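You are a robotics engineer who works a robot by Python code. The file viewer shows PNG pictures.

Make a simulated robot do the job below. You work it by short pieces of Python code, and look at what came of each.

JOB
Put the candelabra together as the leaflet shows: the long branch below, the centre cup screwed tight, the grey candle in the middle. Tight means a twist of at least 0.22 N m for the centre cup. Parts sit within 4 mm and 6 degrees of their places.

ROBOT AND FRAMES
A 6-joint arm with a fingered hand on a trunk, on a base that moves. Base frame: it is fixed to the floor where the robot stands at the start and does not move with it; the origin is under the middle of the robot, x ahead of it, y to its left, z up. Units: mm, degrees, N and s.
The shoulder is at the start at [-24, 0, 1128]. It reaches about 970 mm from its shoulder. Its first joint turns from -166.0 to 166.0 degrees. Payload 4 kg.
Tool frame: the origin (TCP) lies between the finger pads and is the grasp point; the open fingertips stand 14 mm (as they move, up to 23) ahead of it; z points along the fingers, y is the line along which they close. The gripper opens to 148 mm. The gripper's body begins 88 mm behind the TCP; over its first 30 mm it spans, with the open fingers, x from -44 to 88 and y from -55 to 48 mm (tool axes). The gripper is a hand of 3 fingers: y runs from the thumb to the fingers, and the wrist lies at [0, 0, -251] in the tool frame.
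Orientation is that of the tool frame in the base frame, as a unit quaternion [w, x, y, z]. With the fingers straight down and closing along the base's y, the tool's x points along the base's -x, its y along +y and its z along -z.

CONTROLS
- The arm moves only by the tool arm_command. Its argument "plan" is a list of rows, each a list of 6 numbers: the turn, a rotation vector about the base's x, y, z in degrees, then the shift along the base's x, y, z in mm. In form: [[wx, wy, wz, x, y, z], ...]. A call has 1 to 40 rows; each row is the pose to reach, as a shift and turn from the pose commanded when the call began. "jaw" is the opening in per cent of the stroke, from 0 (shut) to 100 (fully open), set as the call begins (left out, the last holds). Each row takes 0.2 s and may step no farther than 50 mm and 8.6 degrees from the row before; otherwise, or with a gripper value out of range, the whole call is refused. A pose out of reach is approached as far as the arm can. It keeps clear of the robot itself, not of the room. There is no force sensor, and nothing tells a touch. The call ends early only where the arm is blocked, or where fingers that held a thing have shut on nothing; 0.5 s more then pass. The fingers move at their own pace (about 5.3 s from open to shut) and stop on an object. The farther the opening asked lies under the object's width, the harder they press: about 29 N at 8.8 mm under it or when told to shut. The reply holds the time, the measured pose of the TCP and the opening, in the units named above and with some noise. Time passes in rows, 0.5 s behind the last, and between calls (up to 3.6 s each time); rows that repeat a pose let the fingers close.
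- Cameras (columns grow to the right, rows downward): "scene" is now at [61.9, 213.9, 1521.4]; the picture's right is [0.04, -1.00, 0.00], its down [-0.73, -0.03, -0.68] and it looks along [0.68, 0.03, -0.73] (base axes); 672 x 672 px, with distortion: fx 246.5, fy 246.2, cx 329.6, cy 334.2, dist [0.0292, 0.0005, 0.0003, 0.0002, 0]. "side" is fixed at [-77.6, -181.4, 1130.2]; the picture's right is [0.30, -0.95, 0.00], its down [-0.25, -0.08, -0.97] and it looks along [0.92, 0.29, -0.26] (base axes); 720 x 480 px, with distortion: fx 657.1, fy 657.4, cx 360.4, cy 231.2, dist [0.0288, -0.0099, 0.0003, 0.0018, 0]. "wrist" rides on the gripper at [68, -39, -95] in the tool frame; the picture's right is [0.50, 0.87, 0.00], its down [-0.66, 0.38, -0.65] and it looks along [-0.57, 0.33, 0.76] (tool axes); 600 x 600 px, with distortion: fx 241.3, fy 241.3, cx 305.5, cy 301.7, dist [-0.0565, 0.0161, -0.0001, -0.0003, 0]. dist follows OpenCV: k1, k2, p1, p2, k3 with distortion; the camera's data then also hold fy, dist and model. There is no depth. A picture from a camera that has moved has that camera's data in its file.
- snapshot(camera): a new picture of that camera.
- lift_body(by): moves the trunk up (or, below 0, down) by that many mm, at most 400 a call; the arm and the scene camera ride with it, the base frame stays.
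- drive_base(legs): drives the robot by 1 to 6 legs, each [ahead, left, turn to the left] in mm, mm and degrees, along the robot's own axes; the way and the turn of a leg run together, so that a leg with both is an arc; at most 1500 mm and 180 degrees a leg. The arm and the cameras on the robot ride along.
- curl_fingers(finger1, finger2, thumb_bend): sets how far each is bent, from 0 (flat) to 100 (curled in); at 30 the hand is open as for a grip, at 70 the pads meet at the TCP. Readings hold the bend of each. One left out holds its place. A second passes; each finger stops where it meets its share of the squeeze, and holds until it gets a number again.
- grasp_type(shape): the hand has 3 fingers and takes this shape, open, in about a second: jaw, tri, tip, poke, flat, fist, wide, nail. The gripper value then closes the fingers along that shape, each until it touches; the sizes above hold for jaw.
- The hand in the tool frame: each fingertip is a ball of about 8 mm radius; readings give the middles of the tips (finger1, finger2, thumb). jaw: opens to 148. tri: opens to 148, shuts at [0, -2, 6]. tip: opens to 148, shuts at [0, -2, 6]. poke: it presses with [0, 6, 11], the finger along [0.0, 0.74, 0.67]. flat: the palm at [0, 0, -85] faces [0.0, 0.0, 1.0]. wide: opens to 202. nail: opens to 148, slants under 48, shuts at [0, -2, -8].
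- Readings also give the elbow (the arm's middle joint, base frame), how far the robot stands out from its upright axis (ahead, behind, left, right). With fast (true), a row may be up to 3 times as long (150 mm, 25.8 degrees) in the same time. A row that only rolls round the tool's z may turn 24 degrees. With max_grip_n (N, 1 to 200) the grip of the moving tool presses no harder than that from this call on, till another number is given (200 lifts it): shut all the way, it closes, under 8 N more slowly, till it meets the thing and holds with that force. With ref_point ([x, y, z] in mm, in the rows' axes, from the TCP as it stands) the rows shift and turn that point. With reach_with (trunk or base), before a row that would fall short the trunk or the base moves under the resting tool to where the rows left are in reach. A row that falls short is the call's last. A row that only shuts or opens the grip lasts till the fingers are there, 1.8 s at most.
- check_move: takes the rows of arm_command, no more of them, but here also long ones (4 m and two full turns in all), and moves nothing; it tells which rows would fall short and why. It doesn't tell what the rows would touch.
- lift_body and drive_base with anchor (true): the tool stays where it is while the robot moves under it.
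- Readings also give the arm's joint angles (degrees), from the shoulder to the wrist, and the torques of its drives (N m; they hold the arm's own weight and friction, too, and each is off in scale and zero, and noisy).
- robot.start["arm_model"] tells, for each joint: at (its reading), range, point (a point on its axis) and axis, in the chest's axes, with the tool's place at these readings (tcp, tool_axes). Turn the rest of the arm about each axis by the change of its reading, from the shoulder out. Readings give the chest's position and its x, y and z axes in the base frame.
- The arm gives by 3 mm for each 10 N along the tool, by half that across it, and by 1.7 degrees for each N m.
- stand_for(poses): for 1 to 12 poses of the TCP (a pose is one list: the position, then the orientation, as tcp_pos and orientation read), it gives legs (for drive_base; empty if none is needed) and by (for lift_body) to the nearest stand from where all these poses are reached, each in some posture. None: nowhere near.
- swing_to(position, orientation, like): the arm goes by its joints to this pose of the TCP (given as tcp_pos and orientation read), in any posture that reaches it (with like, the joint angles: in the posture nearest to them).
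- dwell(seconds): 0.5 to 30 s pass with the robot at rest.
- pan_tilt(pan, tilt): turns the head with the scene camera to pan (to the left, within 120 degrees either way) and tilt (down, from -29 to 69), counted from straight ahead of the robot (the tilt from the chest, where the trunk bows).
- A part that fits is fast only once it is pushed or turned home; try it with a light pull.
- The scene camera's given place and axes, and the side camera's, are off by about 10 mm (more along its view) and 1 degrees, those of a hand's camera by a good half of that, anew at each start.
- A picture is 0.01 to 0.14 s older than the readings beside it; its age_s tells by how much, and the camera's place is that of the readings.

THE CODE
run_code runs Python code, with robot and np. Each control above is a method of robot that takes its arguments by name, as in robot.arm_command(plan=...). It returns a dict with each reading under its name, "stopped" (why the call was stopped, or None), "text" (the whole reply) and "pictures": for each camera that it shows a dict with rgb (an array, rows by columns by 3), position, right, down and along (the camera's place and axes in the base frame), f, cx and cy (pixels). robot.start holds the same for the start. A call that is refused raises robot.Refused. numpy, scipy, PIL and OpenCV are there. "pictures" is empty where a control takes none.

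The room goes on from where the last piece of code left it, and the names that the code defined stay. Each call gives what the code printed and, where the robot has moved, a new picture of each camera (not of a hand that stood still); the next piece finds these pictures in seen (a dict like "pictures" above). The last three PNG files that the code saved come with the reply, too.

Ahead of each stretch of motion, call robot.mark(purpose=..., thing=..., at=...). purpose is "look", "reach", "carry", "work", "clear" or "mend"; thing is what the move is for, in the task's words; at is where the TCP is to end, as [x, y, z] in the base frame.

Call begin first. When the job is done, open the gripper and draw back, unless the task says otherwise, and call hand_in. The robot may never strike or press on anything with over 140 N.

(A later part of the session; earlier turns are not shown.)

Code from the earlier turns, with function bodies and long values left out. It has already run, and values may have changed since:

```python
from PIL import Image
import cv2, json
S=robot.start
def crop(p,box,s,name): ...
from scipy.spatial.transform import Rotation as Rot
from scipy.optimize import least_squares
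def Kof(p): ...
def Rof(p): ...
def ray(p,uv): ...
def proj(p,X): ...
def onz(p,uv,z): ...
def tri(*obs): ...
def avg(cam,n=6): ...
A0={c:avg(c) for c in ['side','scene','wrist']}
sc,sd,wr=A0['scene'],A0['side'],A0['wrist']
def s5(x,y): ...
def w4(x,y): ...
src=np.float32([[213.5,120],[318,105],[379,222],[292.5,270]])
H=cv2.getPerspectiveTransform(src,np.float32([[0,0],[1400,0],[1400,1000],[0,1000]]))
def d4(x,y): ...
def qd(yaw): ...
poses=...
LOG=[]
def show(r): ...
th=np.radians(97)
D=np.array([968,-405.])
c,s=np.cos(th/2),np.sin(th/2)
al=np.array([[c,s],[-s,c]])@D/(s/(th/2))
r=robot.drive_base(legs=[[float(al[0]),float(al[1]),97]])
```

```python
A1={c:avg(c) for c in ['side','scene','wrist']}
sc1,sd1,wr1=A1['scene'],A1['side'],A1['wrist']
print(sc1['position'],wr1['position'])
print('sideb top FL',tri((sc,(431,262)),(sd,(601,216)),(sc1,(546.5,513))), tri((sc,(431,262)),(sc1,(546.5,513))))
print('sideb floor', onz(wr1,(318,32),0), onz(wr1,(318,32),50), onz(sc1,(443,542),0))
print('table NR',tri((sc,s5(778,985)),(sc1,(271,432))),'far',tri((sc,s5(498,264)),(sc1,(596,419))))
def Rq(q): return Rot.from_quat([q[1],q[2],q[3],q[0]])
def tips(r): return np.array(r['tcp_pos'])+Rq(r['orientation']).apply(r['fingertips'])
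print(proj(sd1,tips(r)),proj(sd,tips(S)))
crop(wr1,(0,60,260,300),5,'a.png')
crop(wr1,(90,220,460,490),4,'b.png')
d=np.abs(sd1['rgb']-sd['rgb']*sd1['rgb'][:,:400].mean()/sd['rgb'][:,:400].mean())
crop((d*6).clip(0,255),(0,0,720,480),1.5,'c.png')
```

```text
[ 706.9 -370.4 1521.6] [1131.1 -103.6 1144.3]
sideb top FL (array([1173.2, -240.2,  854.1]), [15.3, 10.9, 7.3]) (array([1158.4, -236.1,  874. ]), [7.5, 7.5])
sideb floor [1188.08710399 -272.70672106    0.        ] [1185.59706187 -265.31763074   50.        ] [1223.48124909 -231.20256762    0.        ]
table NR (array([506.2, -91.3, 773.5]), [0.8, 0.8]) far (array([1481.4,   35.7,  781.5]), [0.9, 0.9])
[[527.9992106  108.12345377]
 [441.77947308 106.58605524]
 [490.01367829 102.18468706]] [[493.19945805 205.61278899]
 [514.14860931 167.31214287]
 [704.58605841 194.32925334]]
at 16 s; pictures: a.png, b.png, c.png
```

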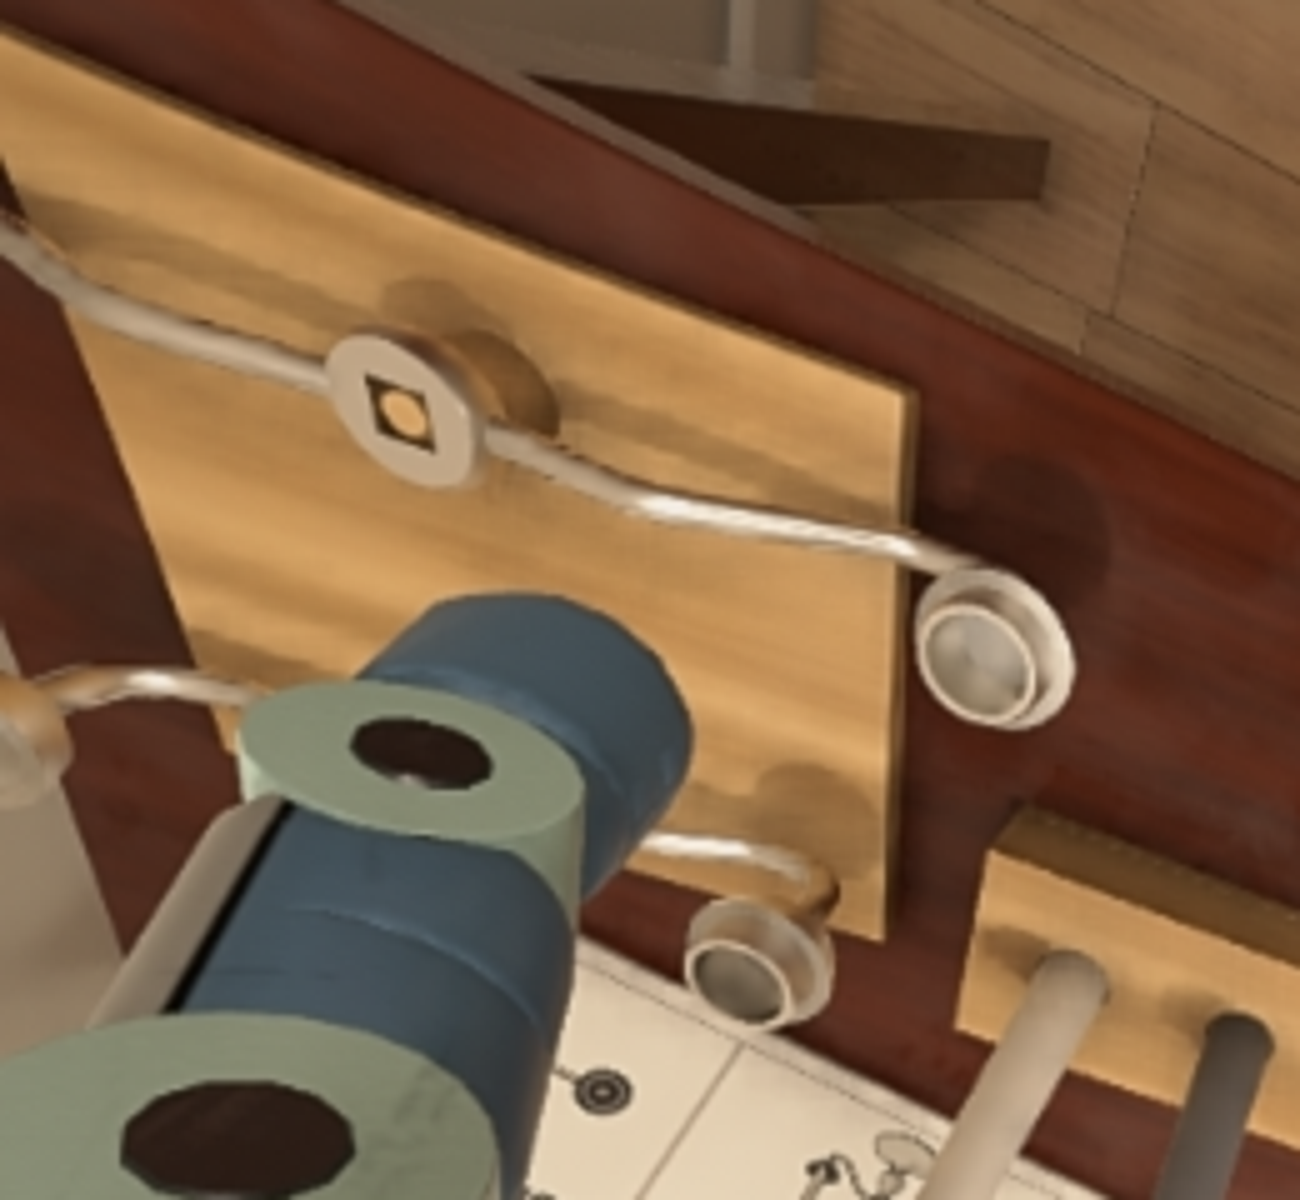

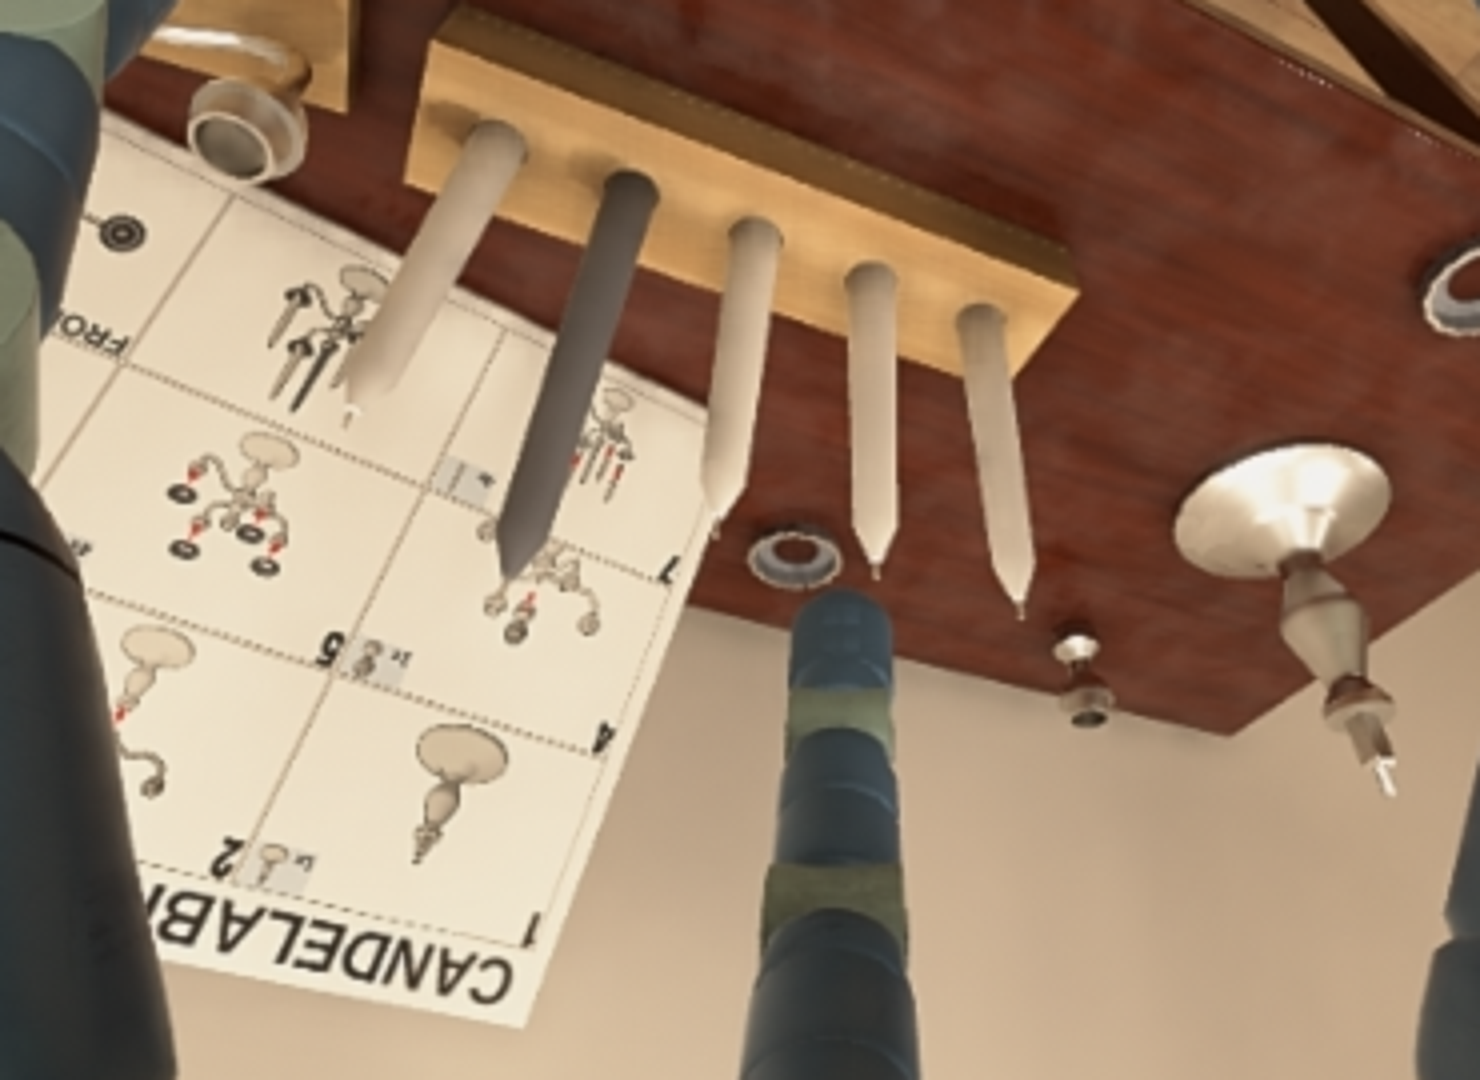

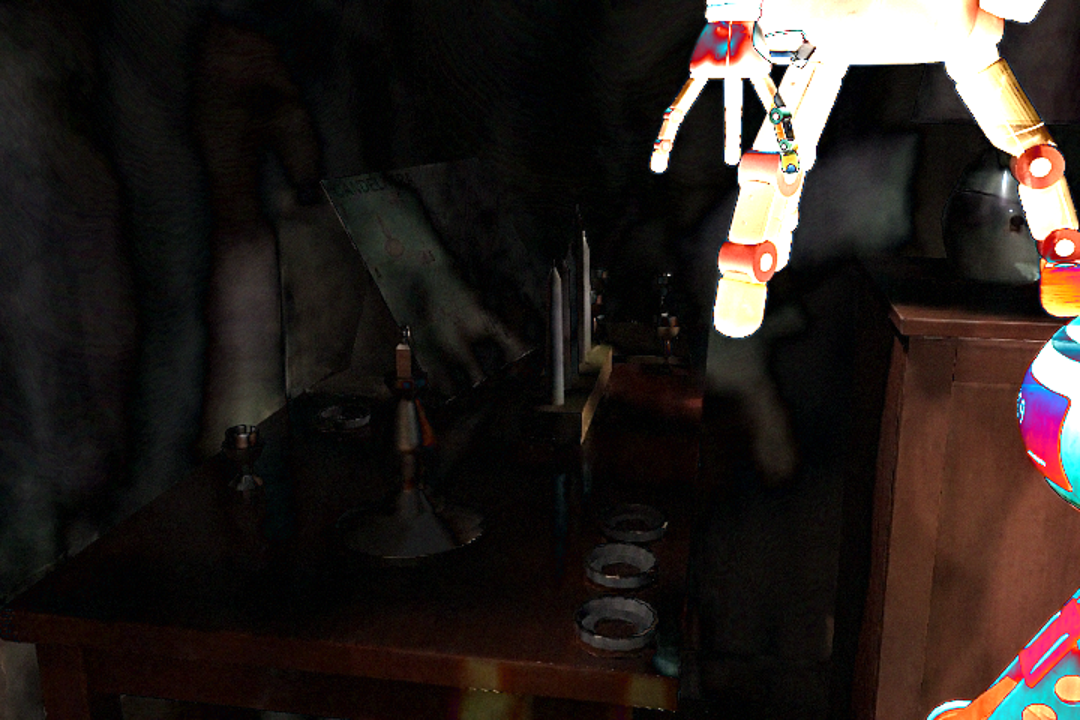

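```python
r1=r
r=robot.drive_base(legs=[[185,25,0]]);print(r['text']);LOG.append(r);r2=r
A2={c:avg(c) for c in ['side','scene','wrist']}
sc2,sd2,wr2=A2['scene'],A2['side'],A2['wrist']
crop(sc2,(250,270,660,520),3.5,'a.png')
```

```text
time_s: 17.6
tcp_pos: [1056.5, 147.3, 1051.3]
orientation: [0.0, 0.721, -0.693, 0.001]
grip_width: 147.8
shape: jaw
bend: [30.0, 30.0, 30.0]
fingertips: [[71.1, 40.7, 6.5], [-70.5, 40.9, 6.3], [0.0, -82.1, 6.0]]
joint angles: [25.8, 9.4, 0.0, 110.3, 4.0, 53.6, -118.0]
joint torques: [0.33, -13.25, 0.64, -5.85, -0.17, -0.05, -0.14]
elbow: [928.1, -128.1, 1475.8]
trunk travel left (down, up): [-277.0, 40.0]
robot x, y, heading: [889.7, -238.8, 92.5]
stands out: [462.0, 276.0, 331.0, 273.0]
chest position: [891.7, -292.3, 1130.6]
chest axes: [[-0.039, 0.9907, -0.1305], [-0.9992, -0.0393, 0.0], [-0.0052, 0.1304, 0.9914]]
head pan, tilt: [2.5, 47.0]
at 18 s; pictures: scene, wrist, side, a.png
```

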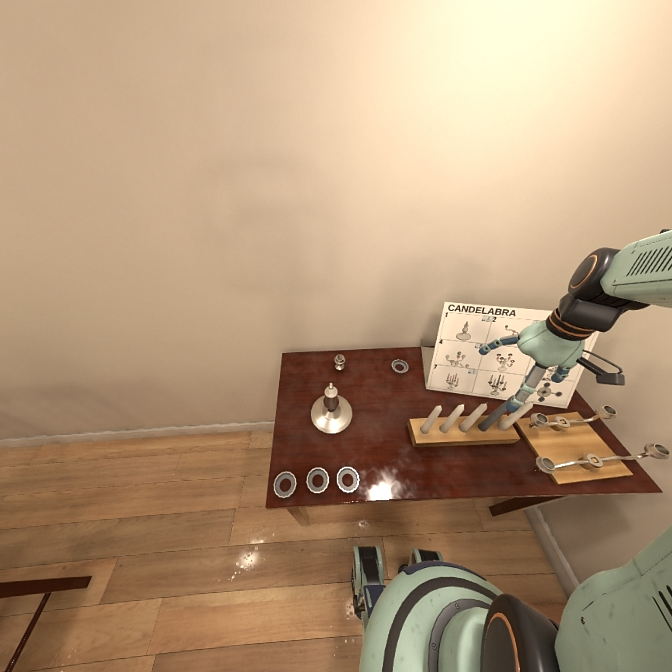

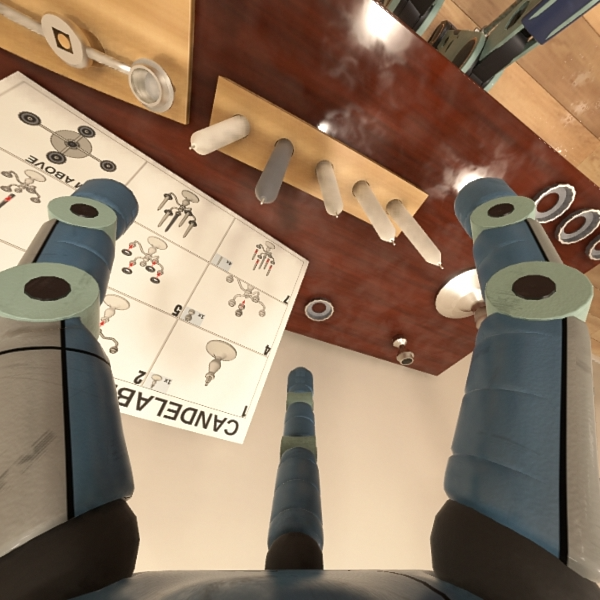

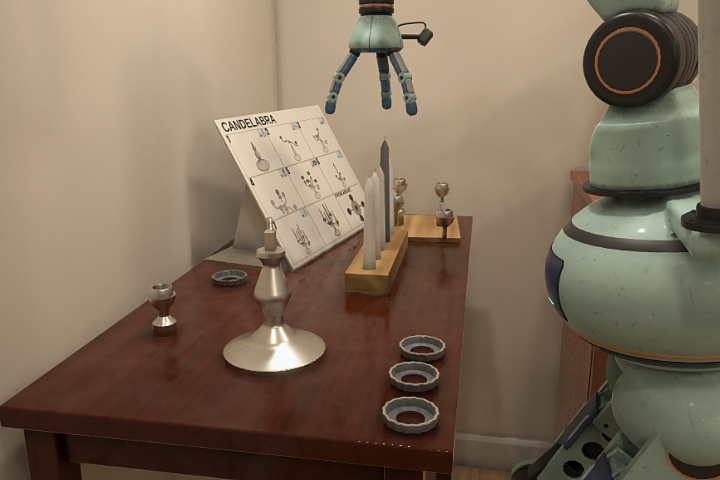

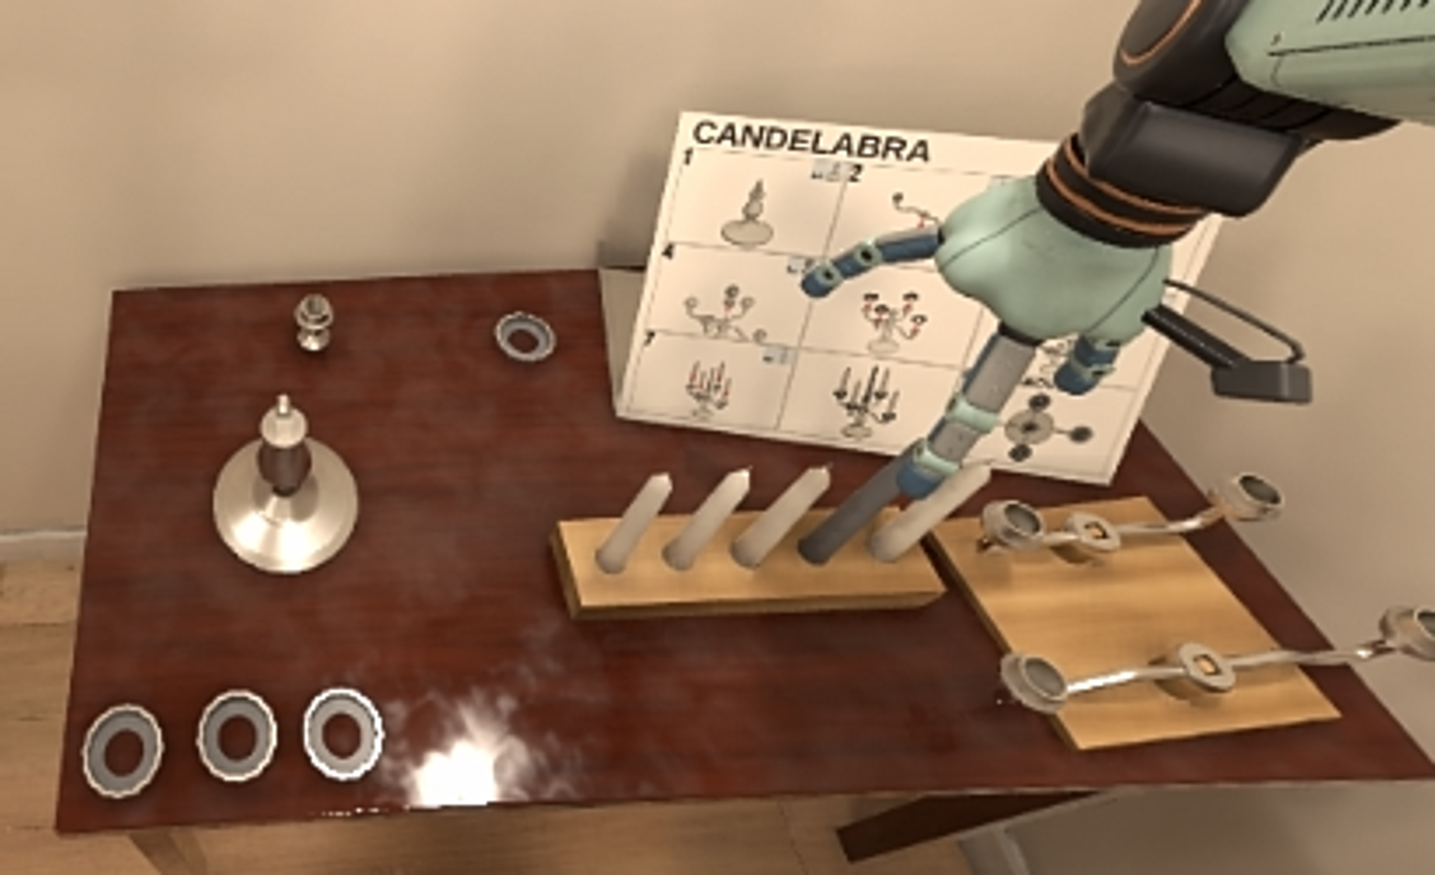

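```python
from PIL import ImageDraw
V={'sd':sd,'sc0':sc,'sc1':sc1,'sc2':sc2,'w0':wr,'w1':wr1,'w2':wr2}
def cz(x0,y0,s): return lambda x,y:(x0+x/s-.5,y0+y/s-.5)
a1=cz(0,60,5);b1=cz(90,220,4);c2=cz(250,270,3.5);sb=cz(130,200,5);s8=cz(360,320,8);s10=cz(360,160,10)
O={}
O['sd']=dict(tNR=(452,450),tFR=s10(1127,564),lfTL=(213.5,120),lfTR=d4(473,60),lfBL=(292.5,269),cb1=d4(752,738),cb2=d4(582,733),bb1=s10(1008,775),bb3=s10(968,555),ring1=s8(406,730),ring2=s8(434,427),ring3=s8(499,203),ring4=sb(497,372),cup=sb(156,432),stem=sb(697,88),wk4=d4(740,185),LcA=s10(855,497),LcB=s10(821,228),ScB=s10(397,187))
O['sc0']=dict(tNR=s5(778,985),tNL=s5(50,1045),tFR=s5(498,264),ring1=s5(697,922),ring2=s5(655,824),ring3=s5(629,742),ring4=s5(179,582),stem=s5(409,634),cup=s5(166,720),lfTL=s5(80,268),lfBL=s5(279,530),lfTR=s5(179,63),cb1=s5(491,559),cb2=s5(411,566),LcA=s5(512,335),LcB=s5(442,207),ScB=s5(366,219))
O['w0']=dict(tNR=w4(412,57),tFR=w4(42,805),ring1=w4(461,187),ring2=w4(398,308),ring3=w4(340,397),ring4=w4(637,668),stem=w4(712,720),cup=w4(852,606),lfTL=w4(689,1078),lfBL=w4(500,678),LcA=w4(130,803),LcB=w4(94,895),ScB=w4(195,912))
O['w1']=dict(lfTL=b1(525,1028),lfBL=b1(735,415),cb1=b1(1080,291),cb2=b1(1010,378),cb3=b1(430,40),cb4=b1(404,181),bb1=a1(905,391),bb2=a1(882,941),ring4=b1(795,560),cup=b1(1089,716),stem=b1(1389,792),wk1=b1(1021,620),wk2=b1(876,580),wk3=b1(715,540),wk5=b1(346,428),LcA=a1(977,660),Lhub=a1(400,412),ScA=a1(738,983),tNL=b1(1232,737),ring3=(461,292))
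O['w2']=dict(lfTL=(242.5,444),lfBL=(308,262),lfBR=(18,71),cb1=(427,195),cb3=(219,76),bb2=(186,123),ring4=(319,310),cup=(407,361),tNL=(436,375),wk1=(443,268),wk2=(394,245),wk3=(337,217),wk4=(261,204),wk5=(189,149),ScA=(145,84),Shub=(62.5,40),ring3=(554,203),ring2=(580,227))
O['sc2']=dict(tNR=c2(55,830),tNL=c2(113,291),tFR=(662,492),lfTL=c2(681,111),lfBL=c2(616,414),lfBR=c2(1109,483),cb1=c2(581,605),cb2=c2(558,521),cb3=c2(946,590),bb1=c2(1082,746),bb3=c2(1340,713),bb4=c2(1146,496),ring1=c2(123,750),ring2=c2(237,735),ring3=c2(343,733),ring4=c2(525,335),cup=c2(314,304),stem=c2(283,399),Lhub=c2(1205,666),Shub=c2(1095,531),LcA=c2(1042,678),ScA=c2(1020,519),ScB=c2(1258,493),LcB=(660,449.5))
O['sc1']=dict(tNR=(271,432),tNL=(283.5,320),tFR=(596,419),lfTL=(423,268),lfTR=(556.5,276.5),cb1=(397,383),cb2=(392,367.5),cb3=(484,379.5),bb3=(574,405.5),ring1=(286,415),ring2=(313.5,412),ring3=(339,411),ring4=(387,328.5),cup=(334.5,320.5),stem=(324.5,332))
def patch(p,uv,h,s,gain=1):
    M=np.float32([[s,0,(h-uv[0])*s],[0,s,(h-uv[1])*s]])
    return (cv2.warpAffine(np.float32(p['rgb']),M,(int(2*h*s),int(2*h*s)),flags=cv2.INTER_CUBIC)*gain).clip(0,255).astype(np.uint8)
def montage(views,name,h=12,s=8,cols=7):
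    T=[]
    for v in views:
        for n,uv in O[v].items():
            im=Image.fromarray(patch(V[v],uv,h,s,1.2));d=ImageDraw.Draw(im);c=h*s
            d.line([c-8,c,c+8,c],fill=(0,255,0));d.line([c,c-8,c,c+8],fill=(0,255,0));d.text((2,2),v+' '+n,fill=(0,255,255));T.append(im)
    w=T[0].width;M=Image.new('RGB',(w*cols,w*((len(T)+cols-1)//cols)))
    for i,t in enumerate(T):M.paste(t,(i%cols*w,i//cols*w))
    M.save(name)
montage(['sd','w0'],'a.png');montage(['w1','w2'],'b.png');montage(['sc0','sc1','sc2'],'c.png',h=10,cols=9)
```

```text
at 18 s; pictures: a.png, b.png, c.png
```

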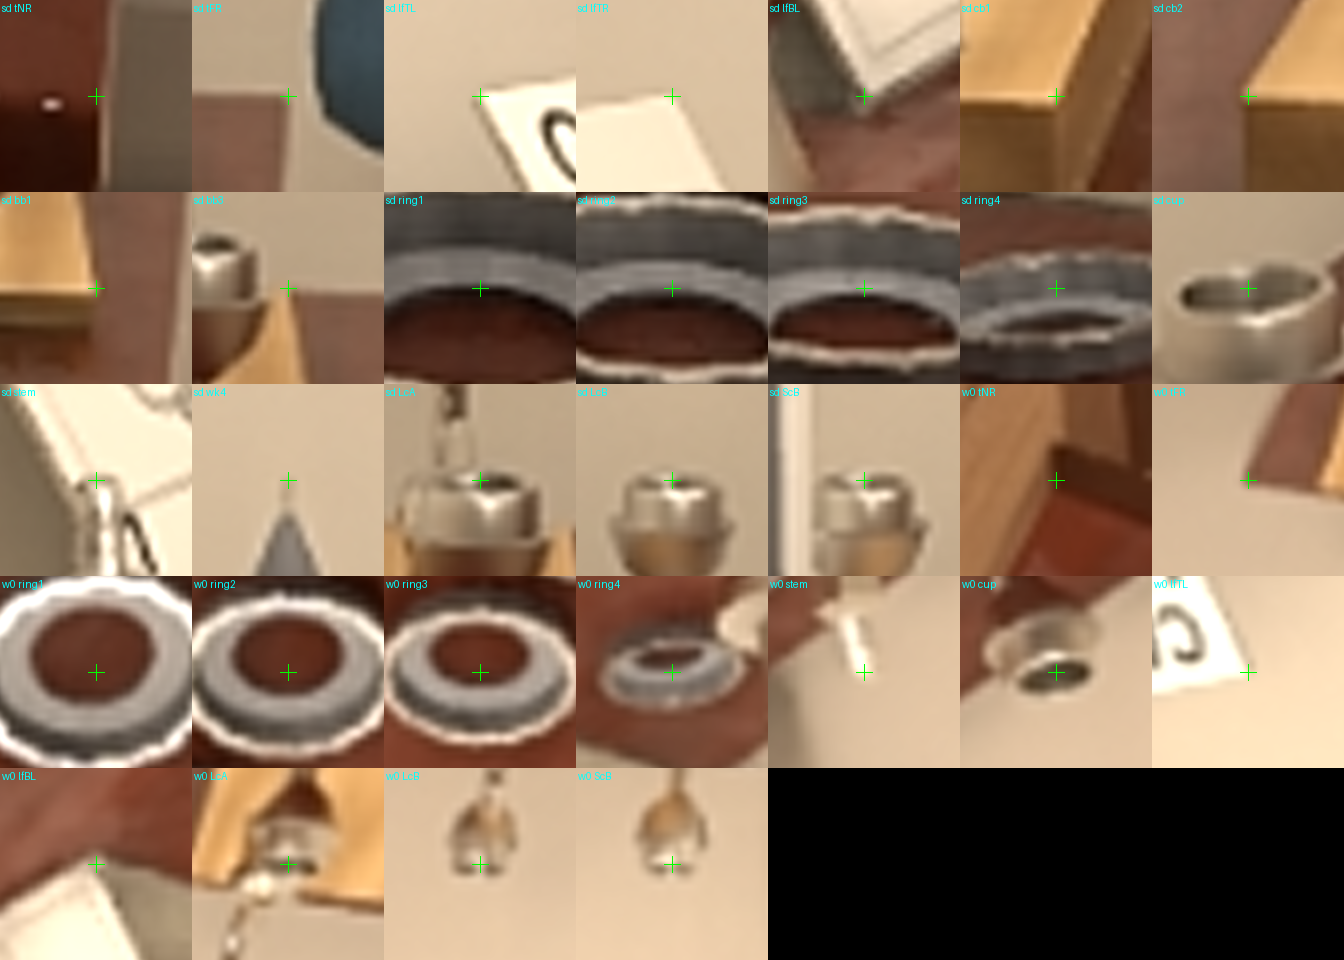

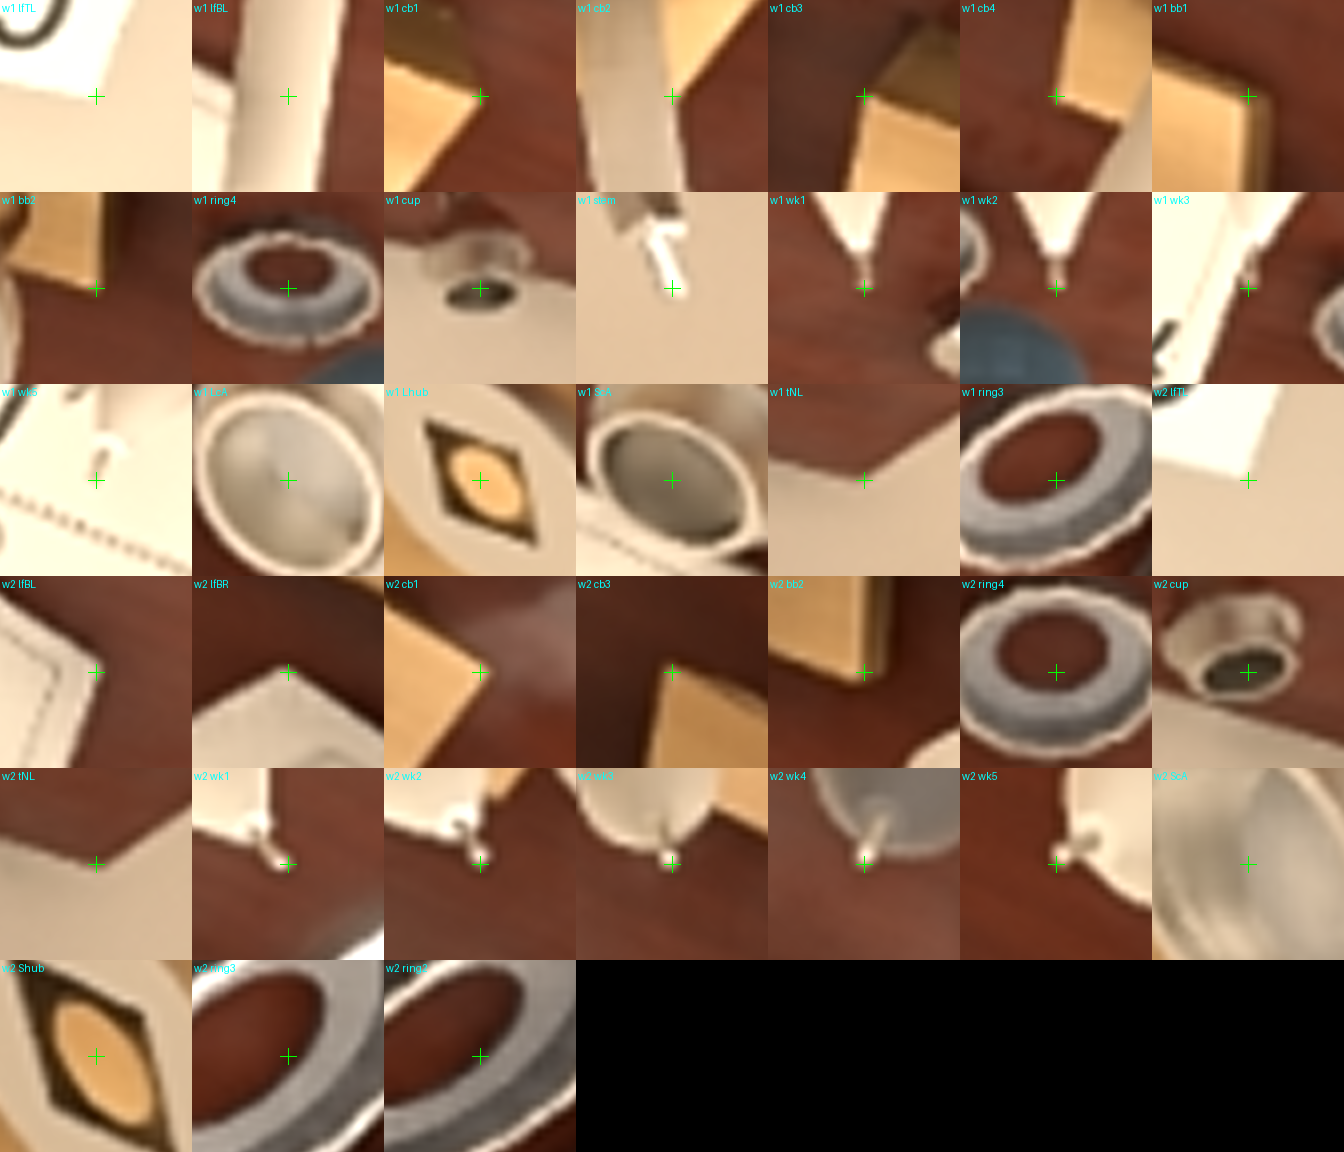

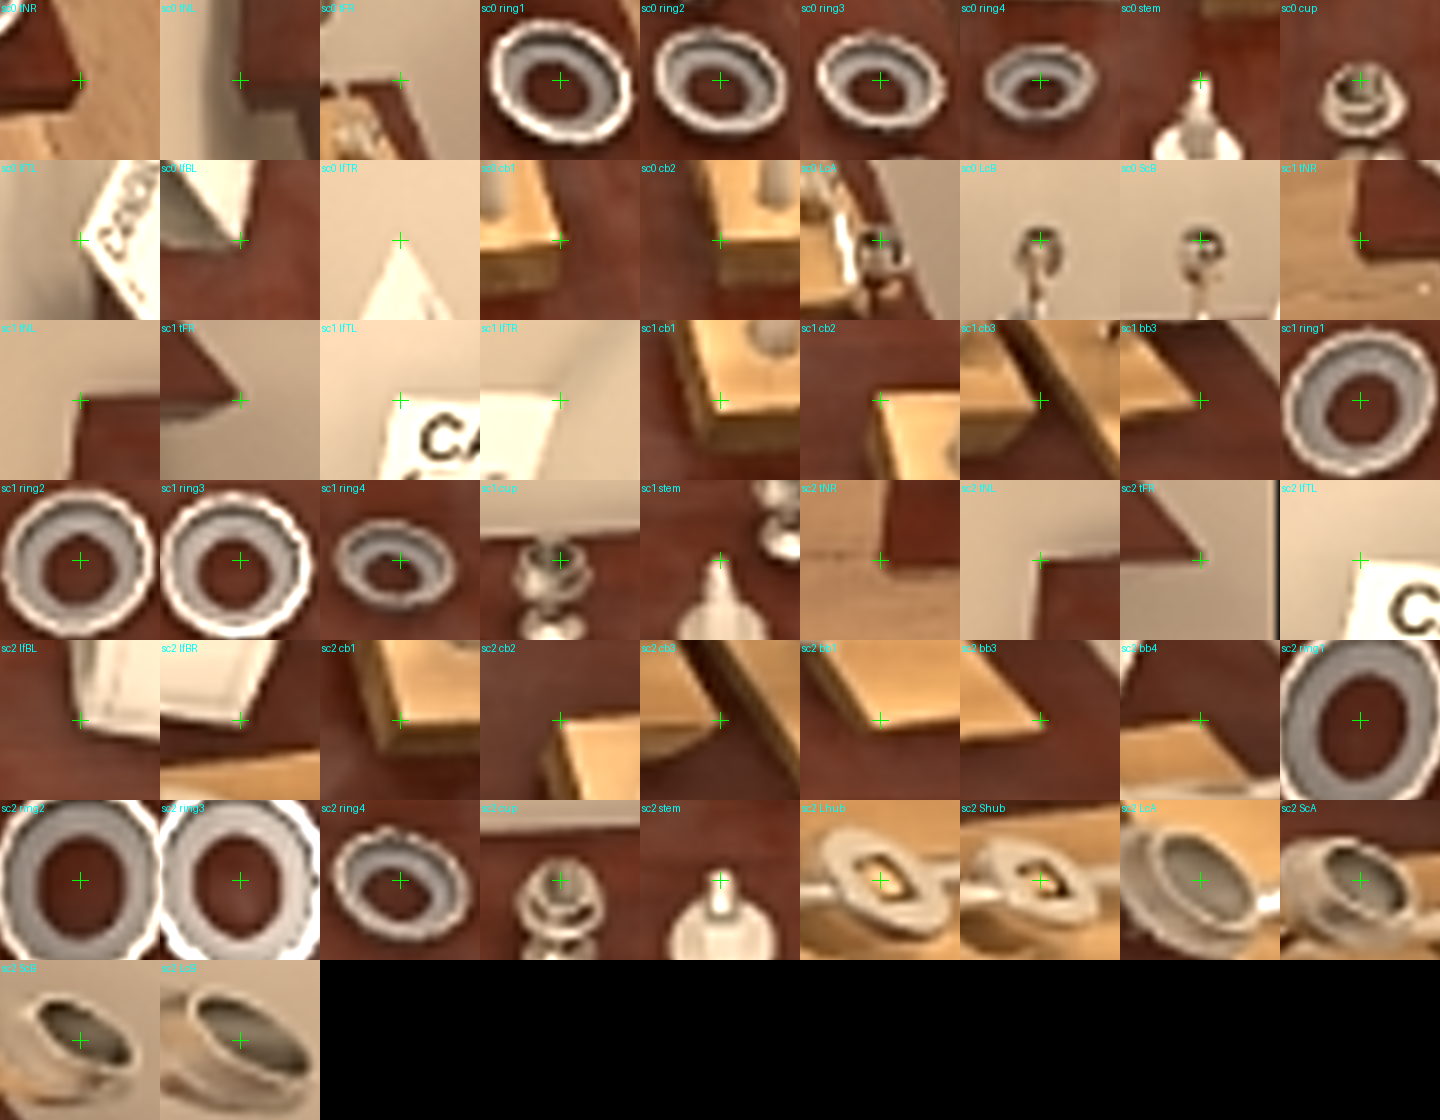

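```python
def adj(v,s=8,**k):
    for n,d in k.items():
        if d is None: O[v].pop(n,None)
        else: O[v][n]=(O[v][n][0]+d[0]/s,O[v][n][1]+d[1]/s)
adj('sd',tNR=(6,10),tFR=(2,0),lfTL=(-4,-2),cb1=(2,9),cb2=(-2,2),bb1=(-2,5),bb3=(5,4),stem=(2,5),LcA=(-2,3),LcB=(0,3),ScB=(0,3),ring4=(0,4),cup=(0,2))
adj('w0',tNR=(-2,0),stem=(-2,-2),cup=(-2,3),ring1=(-2,0))
adj('w1',lfBL=None,cb2=(3,3),cup=(0,6),stem=(3,3),wk1=(0,-2),wk2=(0,-2),wk3=(0,-2),wk5=(1,-3),Lhub=(1,3),LcA=(0,4),ring3=None,cb4=(0,3))
adj('w2',lfBL=(6,-5),lfBR=(-4,-6),cb1=(11,-1),cb3=(-5,-10),bb2=(-3,12),ring4=(2,0),cup=(-3,-2),tNL=(3,5),wk1=(-7,-3),wk2=(-1,-7),wk3=(-4,-5),wk4=(2,-7),wk5=(5,-9),Shub=(0,3),ring3=None,ring2=None,ScA=None)
adj('sc0',tNR=(3,8),tNL=(-3,8),tFR=(2,2),cb1=(0,3),cb2=(-2,2),cup=(0,5),ring4=(0,2),ring1=(0,2))
adj('sc1',tNR=(-8,6),tNL=(-2,-3),lfTL=(-6,-3),lfTR=(-3,-2),cb1=(-4,14),cb2=(-3,-5),cb3=(-3,8),bb3=(-2,7),ring2=(-2,3),ring3=(-4,5),ring4=(-3,3),cup=(-6,-1),stem=(-1,3))
adj('sc2',tNR=(0,8),tFR=(7,0),lfBL=(1,5),lfBR=(1,5),cb1=(3,5),cb2=(1,2),bb1=(0,8),bb3=(4,10),bb4=(0,3),ring1=(0,4),ring2=(0,3),ring3=(0,3),ring4=(0,3),Lhub=(2,2),LcA=(6,-3),ScA=(5,-2),ScB=(4,-7),LcB=(13,-5),stem=(0,-3))
CAM={'sd':'side','sc0':'scene','sc1':'scene','sc2':'scene','w0':'wrist','w1':'wrist','w2':'wrist'}
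STAND={'sd':None,'sc0':0,'w0':0,'sc1':1,'w1':1,'sc2':None,'w2':None}
def corr(p,c,st=None,e=None):
    R=Rof(p);U,_,Vt=np.linalg.svd(R);R=U@Vt
    t=np.array(p['position'])+R@c[:3];R=R@Rot.from_rotvec(np.radians(c[3:6])).as_matrix()
    if st is not None:
        Z=Rot.from_euler('z',st[2],degrees=True).as_matrix();o=np.array([600,-200,0.]);t=Z@(t-o)+o+[st[0],st[1],0];R=Z@R
    if e is not None:
        t=t+e[:3];R=Rot.from_rotvec(np.radians(e[3:])).as_matrix()@R
    q=dict(p);q.update(position=t,right=R[:,0],down=R[:,1],along=R[:,2]);return q
EXTRA=[]
def BA(sig_st=(8,8,.5),sig_e=(.7,.1),verbose=True):
    global CC,PT,VC,ST,EE
    names=sorted({n for v in O for n in O[v] if sum(n in O[w] for w in O)>1});vs=list(O)
    X0=np.array([tri(*[(V[v],O[v][n]) for v in O if n in O[v]])[0] for n in names])
    def un(x):
        C=dict(side=x[:6],scene=x[6:12],wrist=x[12:18]);st=x[18:24].reshape(2,3);E=x[24:24+6*len(vs)].reshape(-1,6)
        P=dict(zip(names,x[24+6*len(vs):].reshape(-1,3)))
        return C,st,E,P,{v:corr(V[v],C[CAM[v]],None if STAND.get(v) is None else st[STAND[v]],None if CAM[v]=='side' else E[i]) for i,v in enumerate(vs)}
    def f(x):
        C,st,E,P,W=un(x);R=[]
        for v in vs:
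            ns=[n for n in O[v] if n in P];R+=list((proj(W[v],[P[n] for n in ns])-[O[v][n] for n in ns]).ravel()/.4)
        for k,s in [('side',1),('scene',1),('wrist',.6)]:R+=list(C[k]/(s*np.array([7,7,14,.7,.7,.7])))
        R+=list((st/sig_st).ravel())+list((E/np.repeat(sig_e,3)).ravel())
        for g in [['tNR','tNL','tFR'],['ring1','ring2','ring3','ring4'],['cb1','cb2','cb3','cb4'],['bb1','bb2','bb3'],['wk1','wk2','wk3','wk5']]:
            z=np.array([P[n][2] for n in g]);R+=list((z-z.mean())/.3)
        for e in EXTRA:R+=list(e(C,P,W))
        return np.array(R)
    o=least_squares(f,np.r_[np.zeros(24+6*len(vs)),X0.ravel()],loss='soft_l1',f_scale=2,x_scale='jac',max_nfev=40)
    CC,ST,EE,PT,VC=un(o.x)
    np.set_printoptions(precision=2,suppress=True,linewidth=160)
    print(CC,'\n',ST)
    for i,v in enumerate(vs):
        ns=[n for n in O[v] if n in PT];e=np.linalg.norm(proj(VC[v],[PT[n] for n in ns])-[O[v][n] for n in ns],axis=1)
        print(v,EE[i],'rms %.2f'%np.sqrt((e**2).mean()),[(n,round(x,1)) for n,x in zip(ns,e) if x>.9])
    if verbose:
        for n in names:print(n,PT[n].round(1),end='; ')
BA()
T=[]
for p,rr,c in [(sd,S,'side'),(sd1,r1,'side'),(sd2,r2,'side'),(sc2,r2,'scene'),(wr2,r2,'wrist')]:
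    q=corr(p,CC[c]);row=[]
    for X in tips(rr):
        uv=proj(q,X)[0];dd=(X-q['position'])@q['along'];h=30*q['f']/dd;s=140/h
        im=Image.fromarray(cv2.resize(patch(p,uv,h,s,1.3),(280,280)));d=ImageDraw.Draw(im);k=8/30*140;d.ellipse([140-k,140-k,140+k,140+k],outline=(0,255,0));row.append(np.array(im))
    T.append(np.vstack(row))
Image.fromarray(np.hstack(T)).save('a.png')
```

```text
Traceback (most recent call last):
  File "code8", line 51, in <module>
    BA()
    ~~^^
  File "code8", line 42, in BA
    o=least_squares(f,np.r_[np.zeros(24+6*len(vs)),X0.ravel()],loss='soft_l1',f_scale=2,x_scale='jac',max_nfev=40)
  File "code8", line 39, in f
    z=np.array([P[n][2] for n in g]);R+=list((z-z.mean())/.3)
                ~^^^
KeyError: 'cb4'
at 18 s; pictures: none, as the robot has not moved
```

```python
GROUPS=[['tNR','tNL','tFR'],['ring1','ring2','ring3','ring4'],['cb1','cb2','cb3','cb4'],['bb1','bb2','bb3','bb4'],['wk1','wk2','wk3','wk5']]
def BA(sig_st=(8,8,.5),sig_e=(.7,.1),verbose=True):
    global CC,PT,VC,ST,EE
    names=sorted({n for v in O for n in O[v] if sum(n in O[w] for w in O)>1});vs=list(O)
    X0=np.array([tri(*[(V[v],O[v][n]) for v in O if n in O[v]])[0] for n in names])
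    def un(x):
        C=dict(side=x[:6],scene=x[6:12],wrist=x[12:18]);st=x[18:24].reshape(2,3);E=x[24:24+6*len(vs)].reshape(-1,6)
        P=dict(zip(names,x[24+6*len(vs):].reshape(-1,3)))
        return C,st,E,P,{v:corr(V[v],C[CAM[v]],None if STAND.get(v) is None else st[STAND[v]],None if CAM[v]=='side' else E[i]) for i,v in enumerate(vs)}
    def f(x):
        C,st,E,P,W=un(x);R=[]
        for v in vs:
            ns=[n for n in O[v] if n in P];R+=list((proj(W[v],[P[n] for n in ns])-[O[v][n] for n in ns]).ravel()/.4)
        for k,s in [('side',1),('scene',1),('wrist',.6)]:R+=list(C[k]/(s*np.array([7,7,14,.7,.7,.7])))
        R+=list((st/sig_st).ravel())+list((E/np.repeat(sig_e,3)).ravel())
        for g in GROUPS:
            z=np.array([P[n][2] for n in g if n in P]);R+=list((z-z.mean())/.3)
        for e in EXTRA:R+=list(e(C,P,W))
        return np.array(R)
    o=least_squares(f,np.r_[np.zeros(24+6*len(vs)),X0.ravel()],loss='soft_l1',f_scale=2,x_scale='jac',max_nfev=30)
    CC,ST,EE,PT,VC=un(o.x)
    np.set_printoptions(precision=2,suppress=True,linewidth=160)
    print(CC,'\n',ST)
    for i,v in enumerate(vs):
        ns=[n for n in O[v] if n in PT];e=np.linalg.norm(proj(VC[v],[PT[n] for n in ns])-[O[v][n] for n in ns],axis=1)
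        print(v,EE[i],'rms %.2f'%np.sqrt((e**2).mean()),[(n,round(float(x),1)) for n,x in zip(ns,e) if x>.9])
    if verbose:
        for n in names:print(n,PT[n].round(1),end='; ')
BA()
def tipview(L,name):
  T=[]
  for p,rr,c in L:
    q=corr(p,CC[c]);row=[]
    for X in tips(rr):
        uv=proj(q,X)[0];dd=(X-q['position'])@q['along'];h=30*q['f']/dd;s=140/h
        im=Image.fromarray(cv2.resize(patch(p,uv,h,s,1.3),(280,280)));d=ImageDraw.Draw(im);k=8/30*140;d.ellipse([140-k,140-k,140+k,140+k],outline=(0,255,0));row.append(np.array(im))
    T.append(np.vstack(row))
  Image.fromarray(np.hstack(T)).save(name)
tipview([(sd,S,'side'),(sd1,r1,'side'),(sd2,r2,'side'),(sc2,r2,'scene'),(wr2,r2,'wrist')],'a.png')
```

```text
{'side': array([ 2.1 , -2.42, -1.  ,  0.25,  0.08,  0.27]), 'scene': array([ 5.45,  2.24, -5.18, -0.31, -0.26,  0.86]), 'wrist': array([ 0.91,  0.32,  4.68, -0.14, -0.  ,  0.07])} 
 [[-3.73  0.26  0.04]
 [ 0.68 -2.15  0.05]]
sd [ 0.  0.  0. -0.  0. -0.] rms 0.26 []
sc0 [-0.23  0.07 -0.04  0.02  0.03  0.  ] rms 0.43 [('cb2', 1.0)]
w0 [ 0.2  -0.07  0.3  -0.05 -0.03 -0.03] rms 0.36 []
w1 [-0.07 -0.12  0.03 -0.06  0.02  0.01] rms 0.74 [('cb2', 2.6), ('wk5', 1.2)]
w2 [-0.03 -0.07 -0.35  0.03  0.04  0.01] rms 0.26 []
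sc2 [ 0.04  0.1   0.08  0.01 -0.   -0.01] rms 0.35 []
sc1 [ 0.07  0.11 -0.05  0.01 -0.01  0.  ] rms 0.27 []
LcA [1194.6   41.5  838.8]; LcB [1482.7  102.4  837.9]; Lhub [1338.1   72.3  805.9]; ScA [1223.9  151.8  855.8]; ScB [1412.3  191.3  856.1]; Shub [1319.6  172.   802.8]; bb1 [1246.5   16.5  768.9]; bb2 [1211.6  184.9  768.8]; bb3 [1443.    56.7  768.9]; cb1 [894.6  78.7 794.1]; cb2 [884.4 147.2 794.1]; cb3 [1185.4  115.4  794.2]; cup [665.1 342.9 826.3]; lfBL [966.8 275.6 763.7]; lfBR [1391.3  238.8  761.7]; lfTL [ 979.2  426.7 1026.5]; lfTR [1403.9  390.  1025.7]; ring1 [537.9 -43.7 769.4]; ring2 [623.5 -27.9 769.4]; ring3 [704.2 -20.3 769.3]; ring4 [887.1 360.8 769.6]; stem [647.8 164.9 940.4]; tFR [1496.    26.7  756.9]; tNL [434.3 403.5 756.8]; tNR [496.2 -96.2 756.8]; wk1 [923.9 117.8 954.6]; wk2 [979.6 125.1 954.5]; wk3 [1035.5  132.3  954.6]; wk4 [1091.4  139.3  994.1]; wk5 [1147.5  146.   954.3];
at 18 s; pictures: a.png
```

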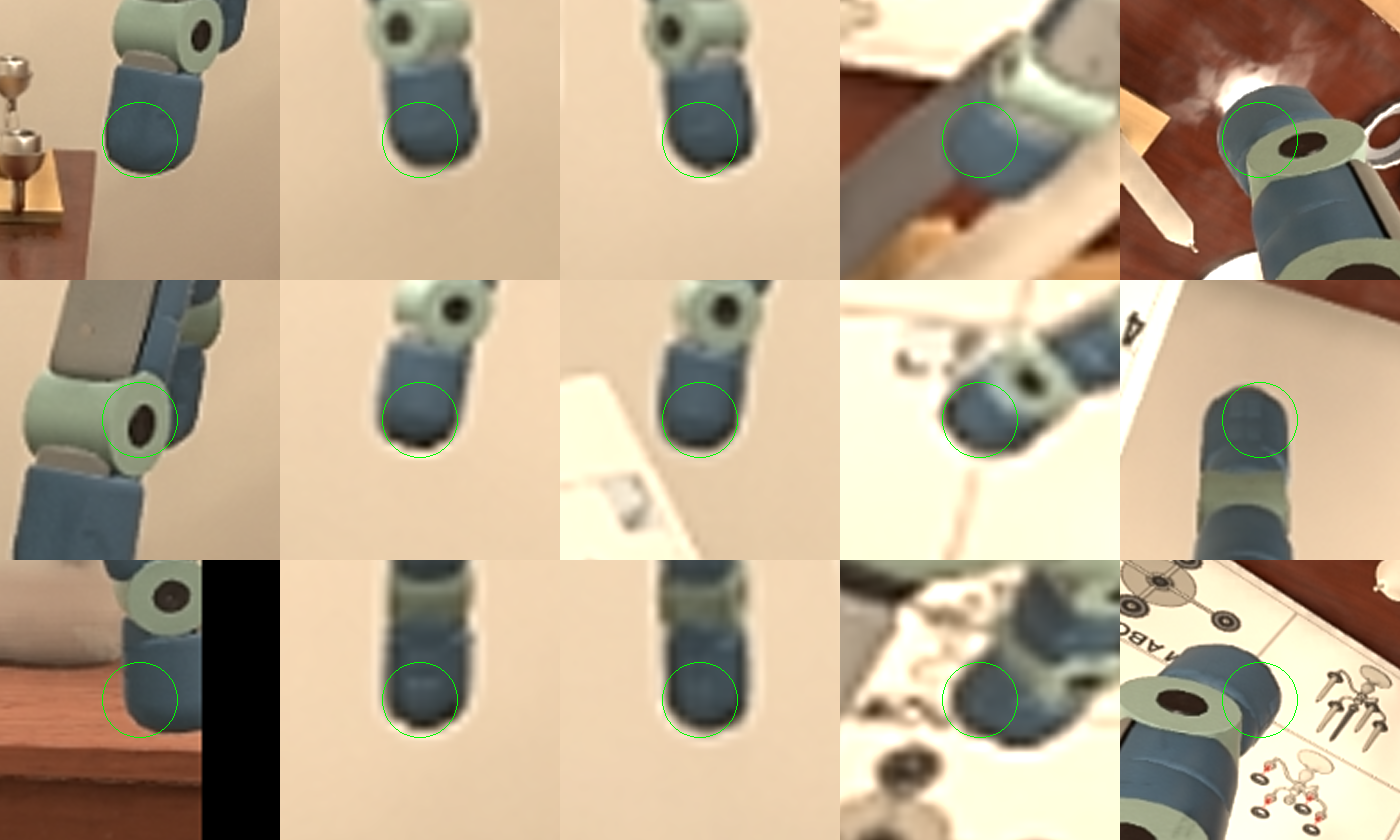

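```python
for p,rr in [(wr,S),(wr1,r1),(wr2,r2)]:
    Rt=Rq(rr['orientation']).as_matrix();print(Rt.T@(p['position']-rr['tcp_pos']),(Rt.T@Rof(p)).T.ravel().round(4).tolist())
def blob(p,uv,h,dark=True,fr=.5):
    s=6;im=patch(p,uv,h,s).astype(float)[...,1]
    if not dark: im=-im
    c=int(h*s);lo=np.median(im[c-3:c+4,c-3:c+4]);hi=np.percentile(im,75)
    n,l=cv2.connectedComponents((im<lo+fr*(hi-lo)).astype(np.uint8));ys,xs=np.nonzero(l==l[c,c])
    return (uv[0]+xs.mean()/s-h,uv[1]+ys.mean()/s-h)
caps=[(wr2,(84,210),18),(wr2,(47,288),28),(wr2,(499,210),18),(wr2,(534,287),28),(wr2,(300,397),20),(wr2,(298,442),24),(sd,(511,174),8),(sd,(526,115),8),(sd,(710,165),8),(sd,(692,112),9)]
T=[]
for i,(p,uv,h) in enumerate(caps):
    im=Image.fromarray(cv2.resize(patch(p,uv,h,8,1.3),(280,280)));d=ImageDraw.Draw(im);d.line([130,140,150,140],fill=(255,0,0));d.line([140,130,140,150],fill=(255,0,0))
    if i not in(4,5):
        b=blob(p,uv,h,fr=.4);print(uv,np.round(b,2));x,y=(np.array(b)-uv)/h*140+140;d.ellipse([x-3,y-3,x+3,y+3],outline=(0,255,0))
    T.append(np.array(im))
Image.fromarray(np.vstack([np.hstack(T[:5]),np.hstack(T[5:])])).save('a.png')
crop(sd2,(315,0,445,125),10,'b.png')
crop(wr2,(255,355,345,475),10,'c.png')
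```

```text
[ 66.9  -37.11 -93.97] [0.5001, 0.8659, 0.0013, -0.6553, 0.3795, -0.6531, -0.566, 0.3258, 0.7573]
[ 67.06 -39.85 -93.46] [0.5, 0.866, 0.001, -0.6536, 0.3782, -0.6555, -0.5681, 0.327, 0.7552]
[ 67.52 -38.79 -93.25] [0.4995, 0.8664, -0.0007, -0.6553, 0.3773, -0.6543, -0.5665, 0.3272, 0.7563]
(84, 210) [ 83.9  210.14]
(47, 288) [ 46.96 288.12]
(499, 210) [500.25 209.72]
(534, 287) [533.31 286.87]
(511, 174) [510.21 174.38]
(526, 115) [526.55 115.56]
(710, 165) [709.31 164.8 ]
(692, 112) [693.06 111.05]
at 18 s; pictures: a.png, b.png, c.png
```

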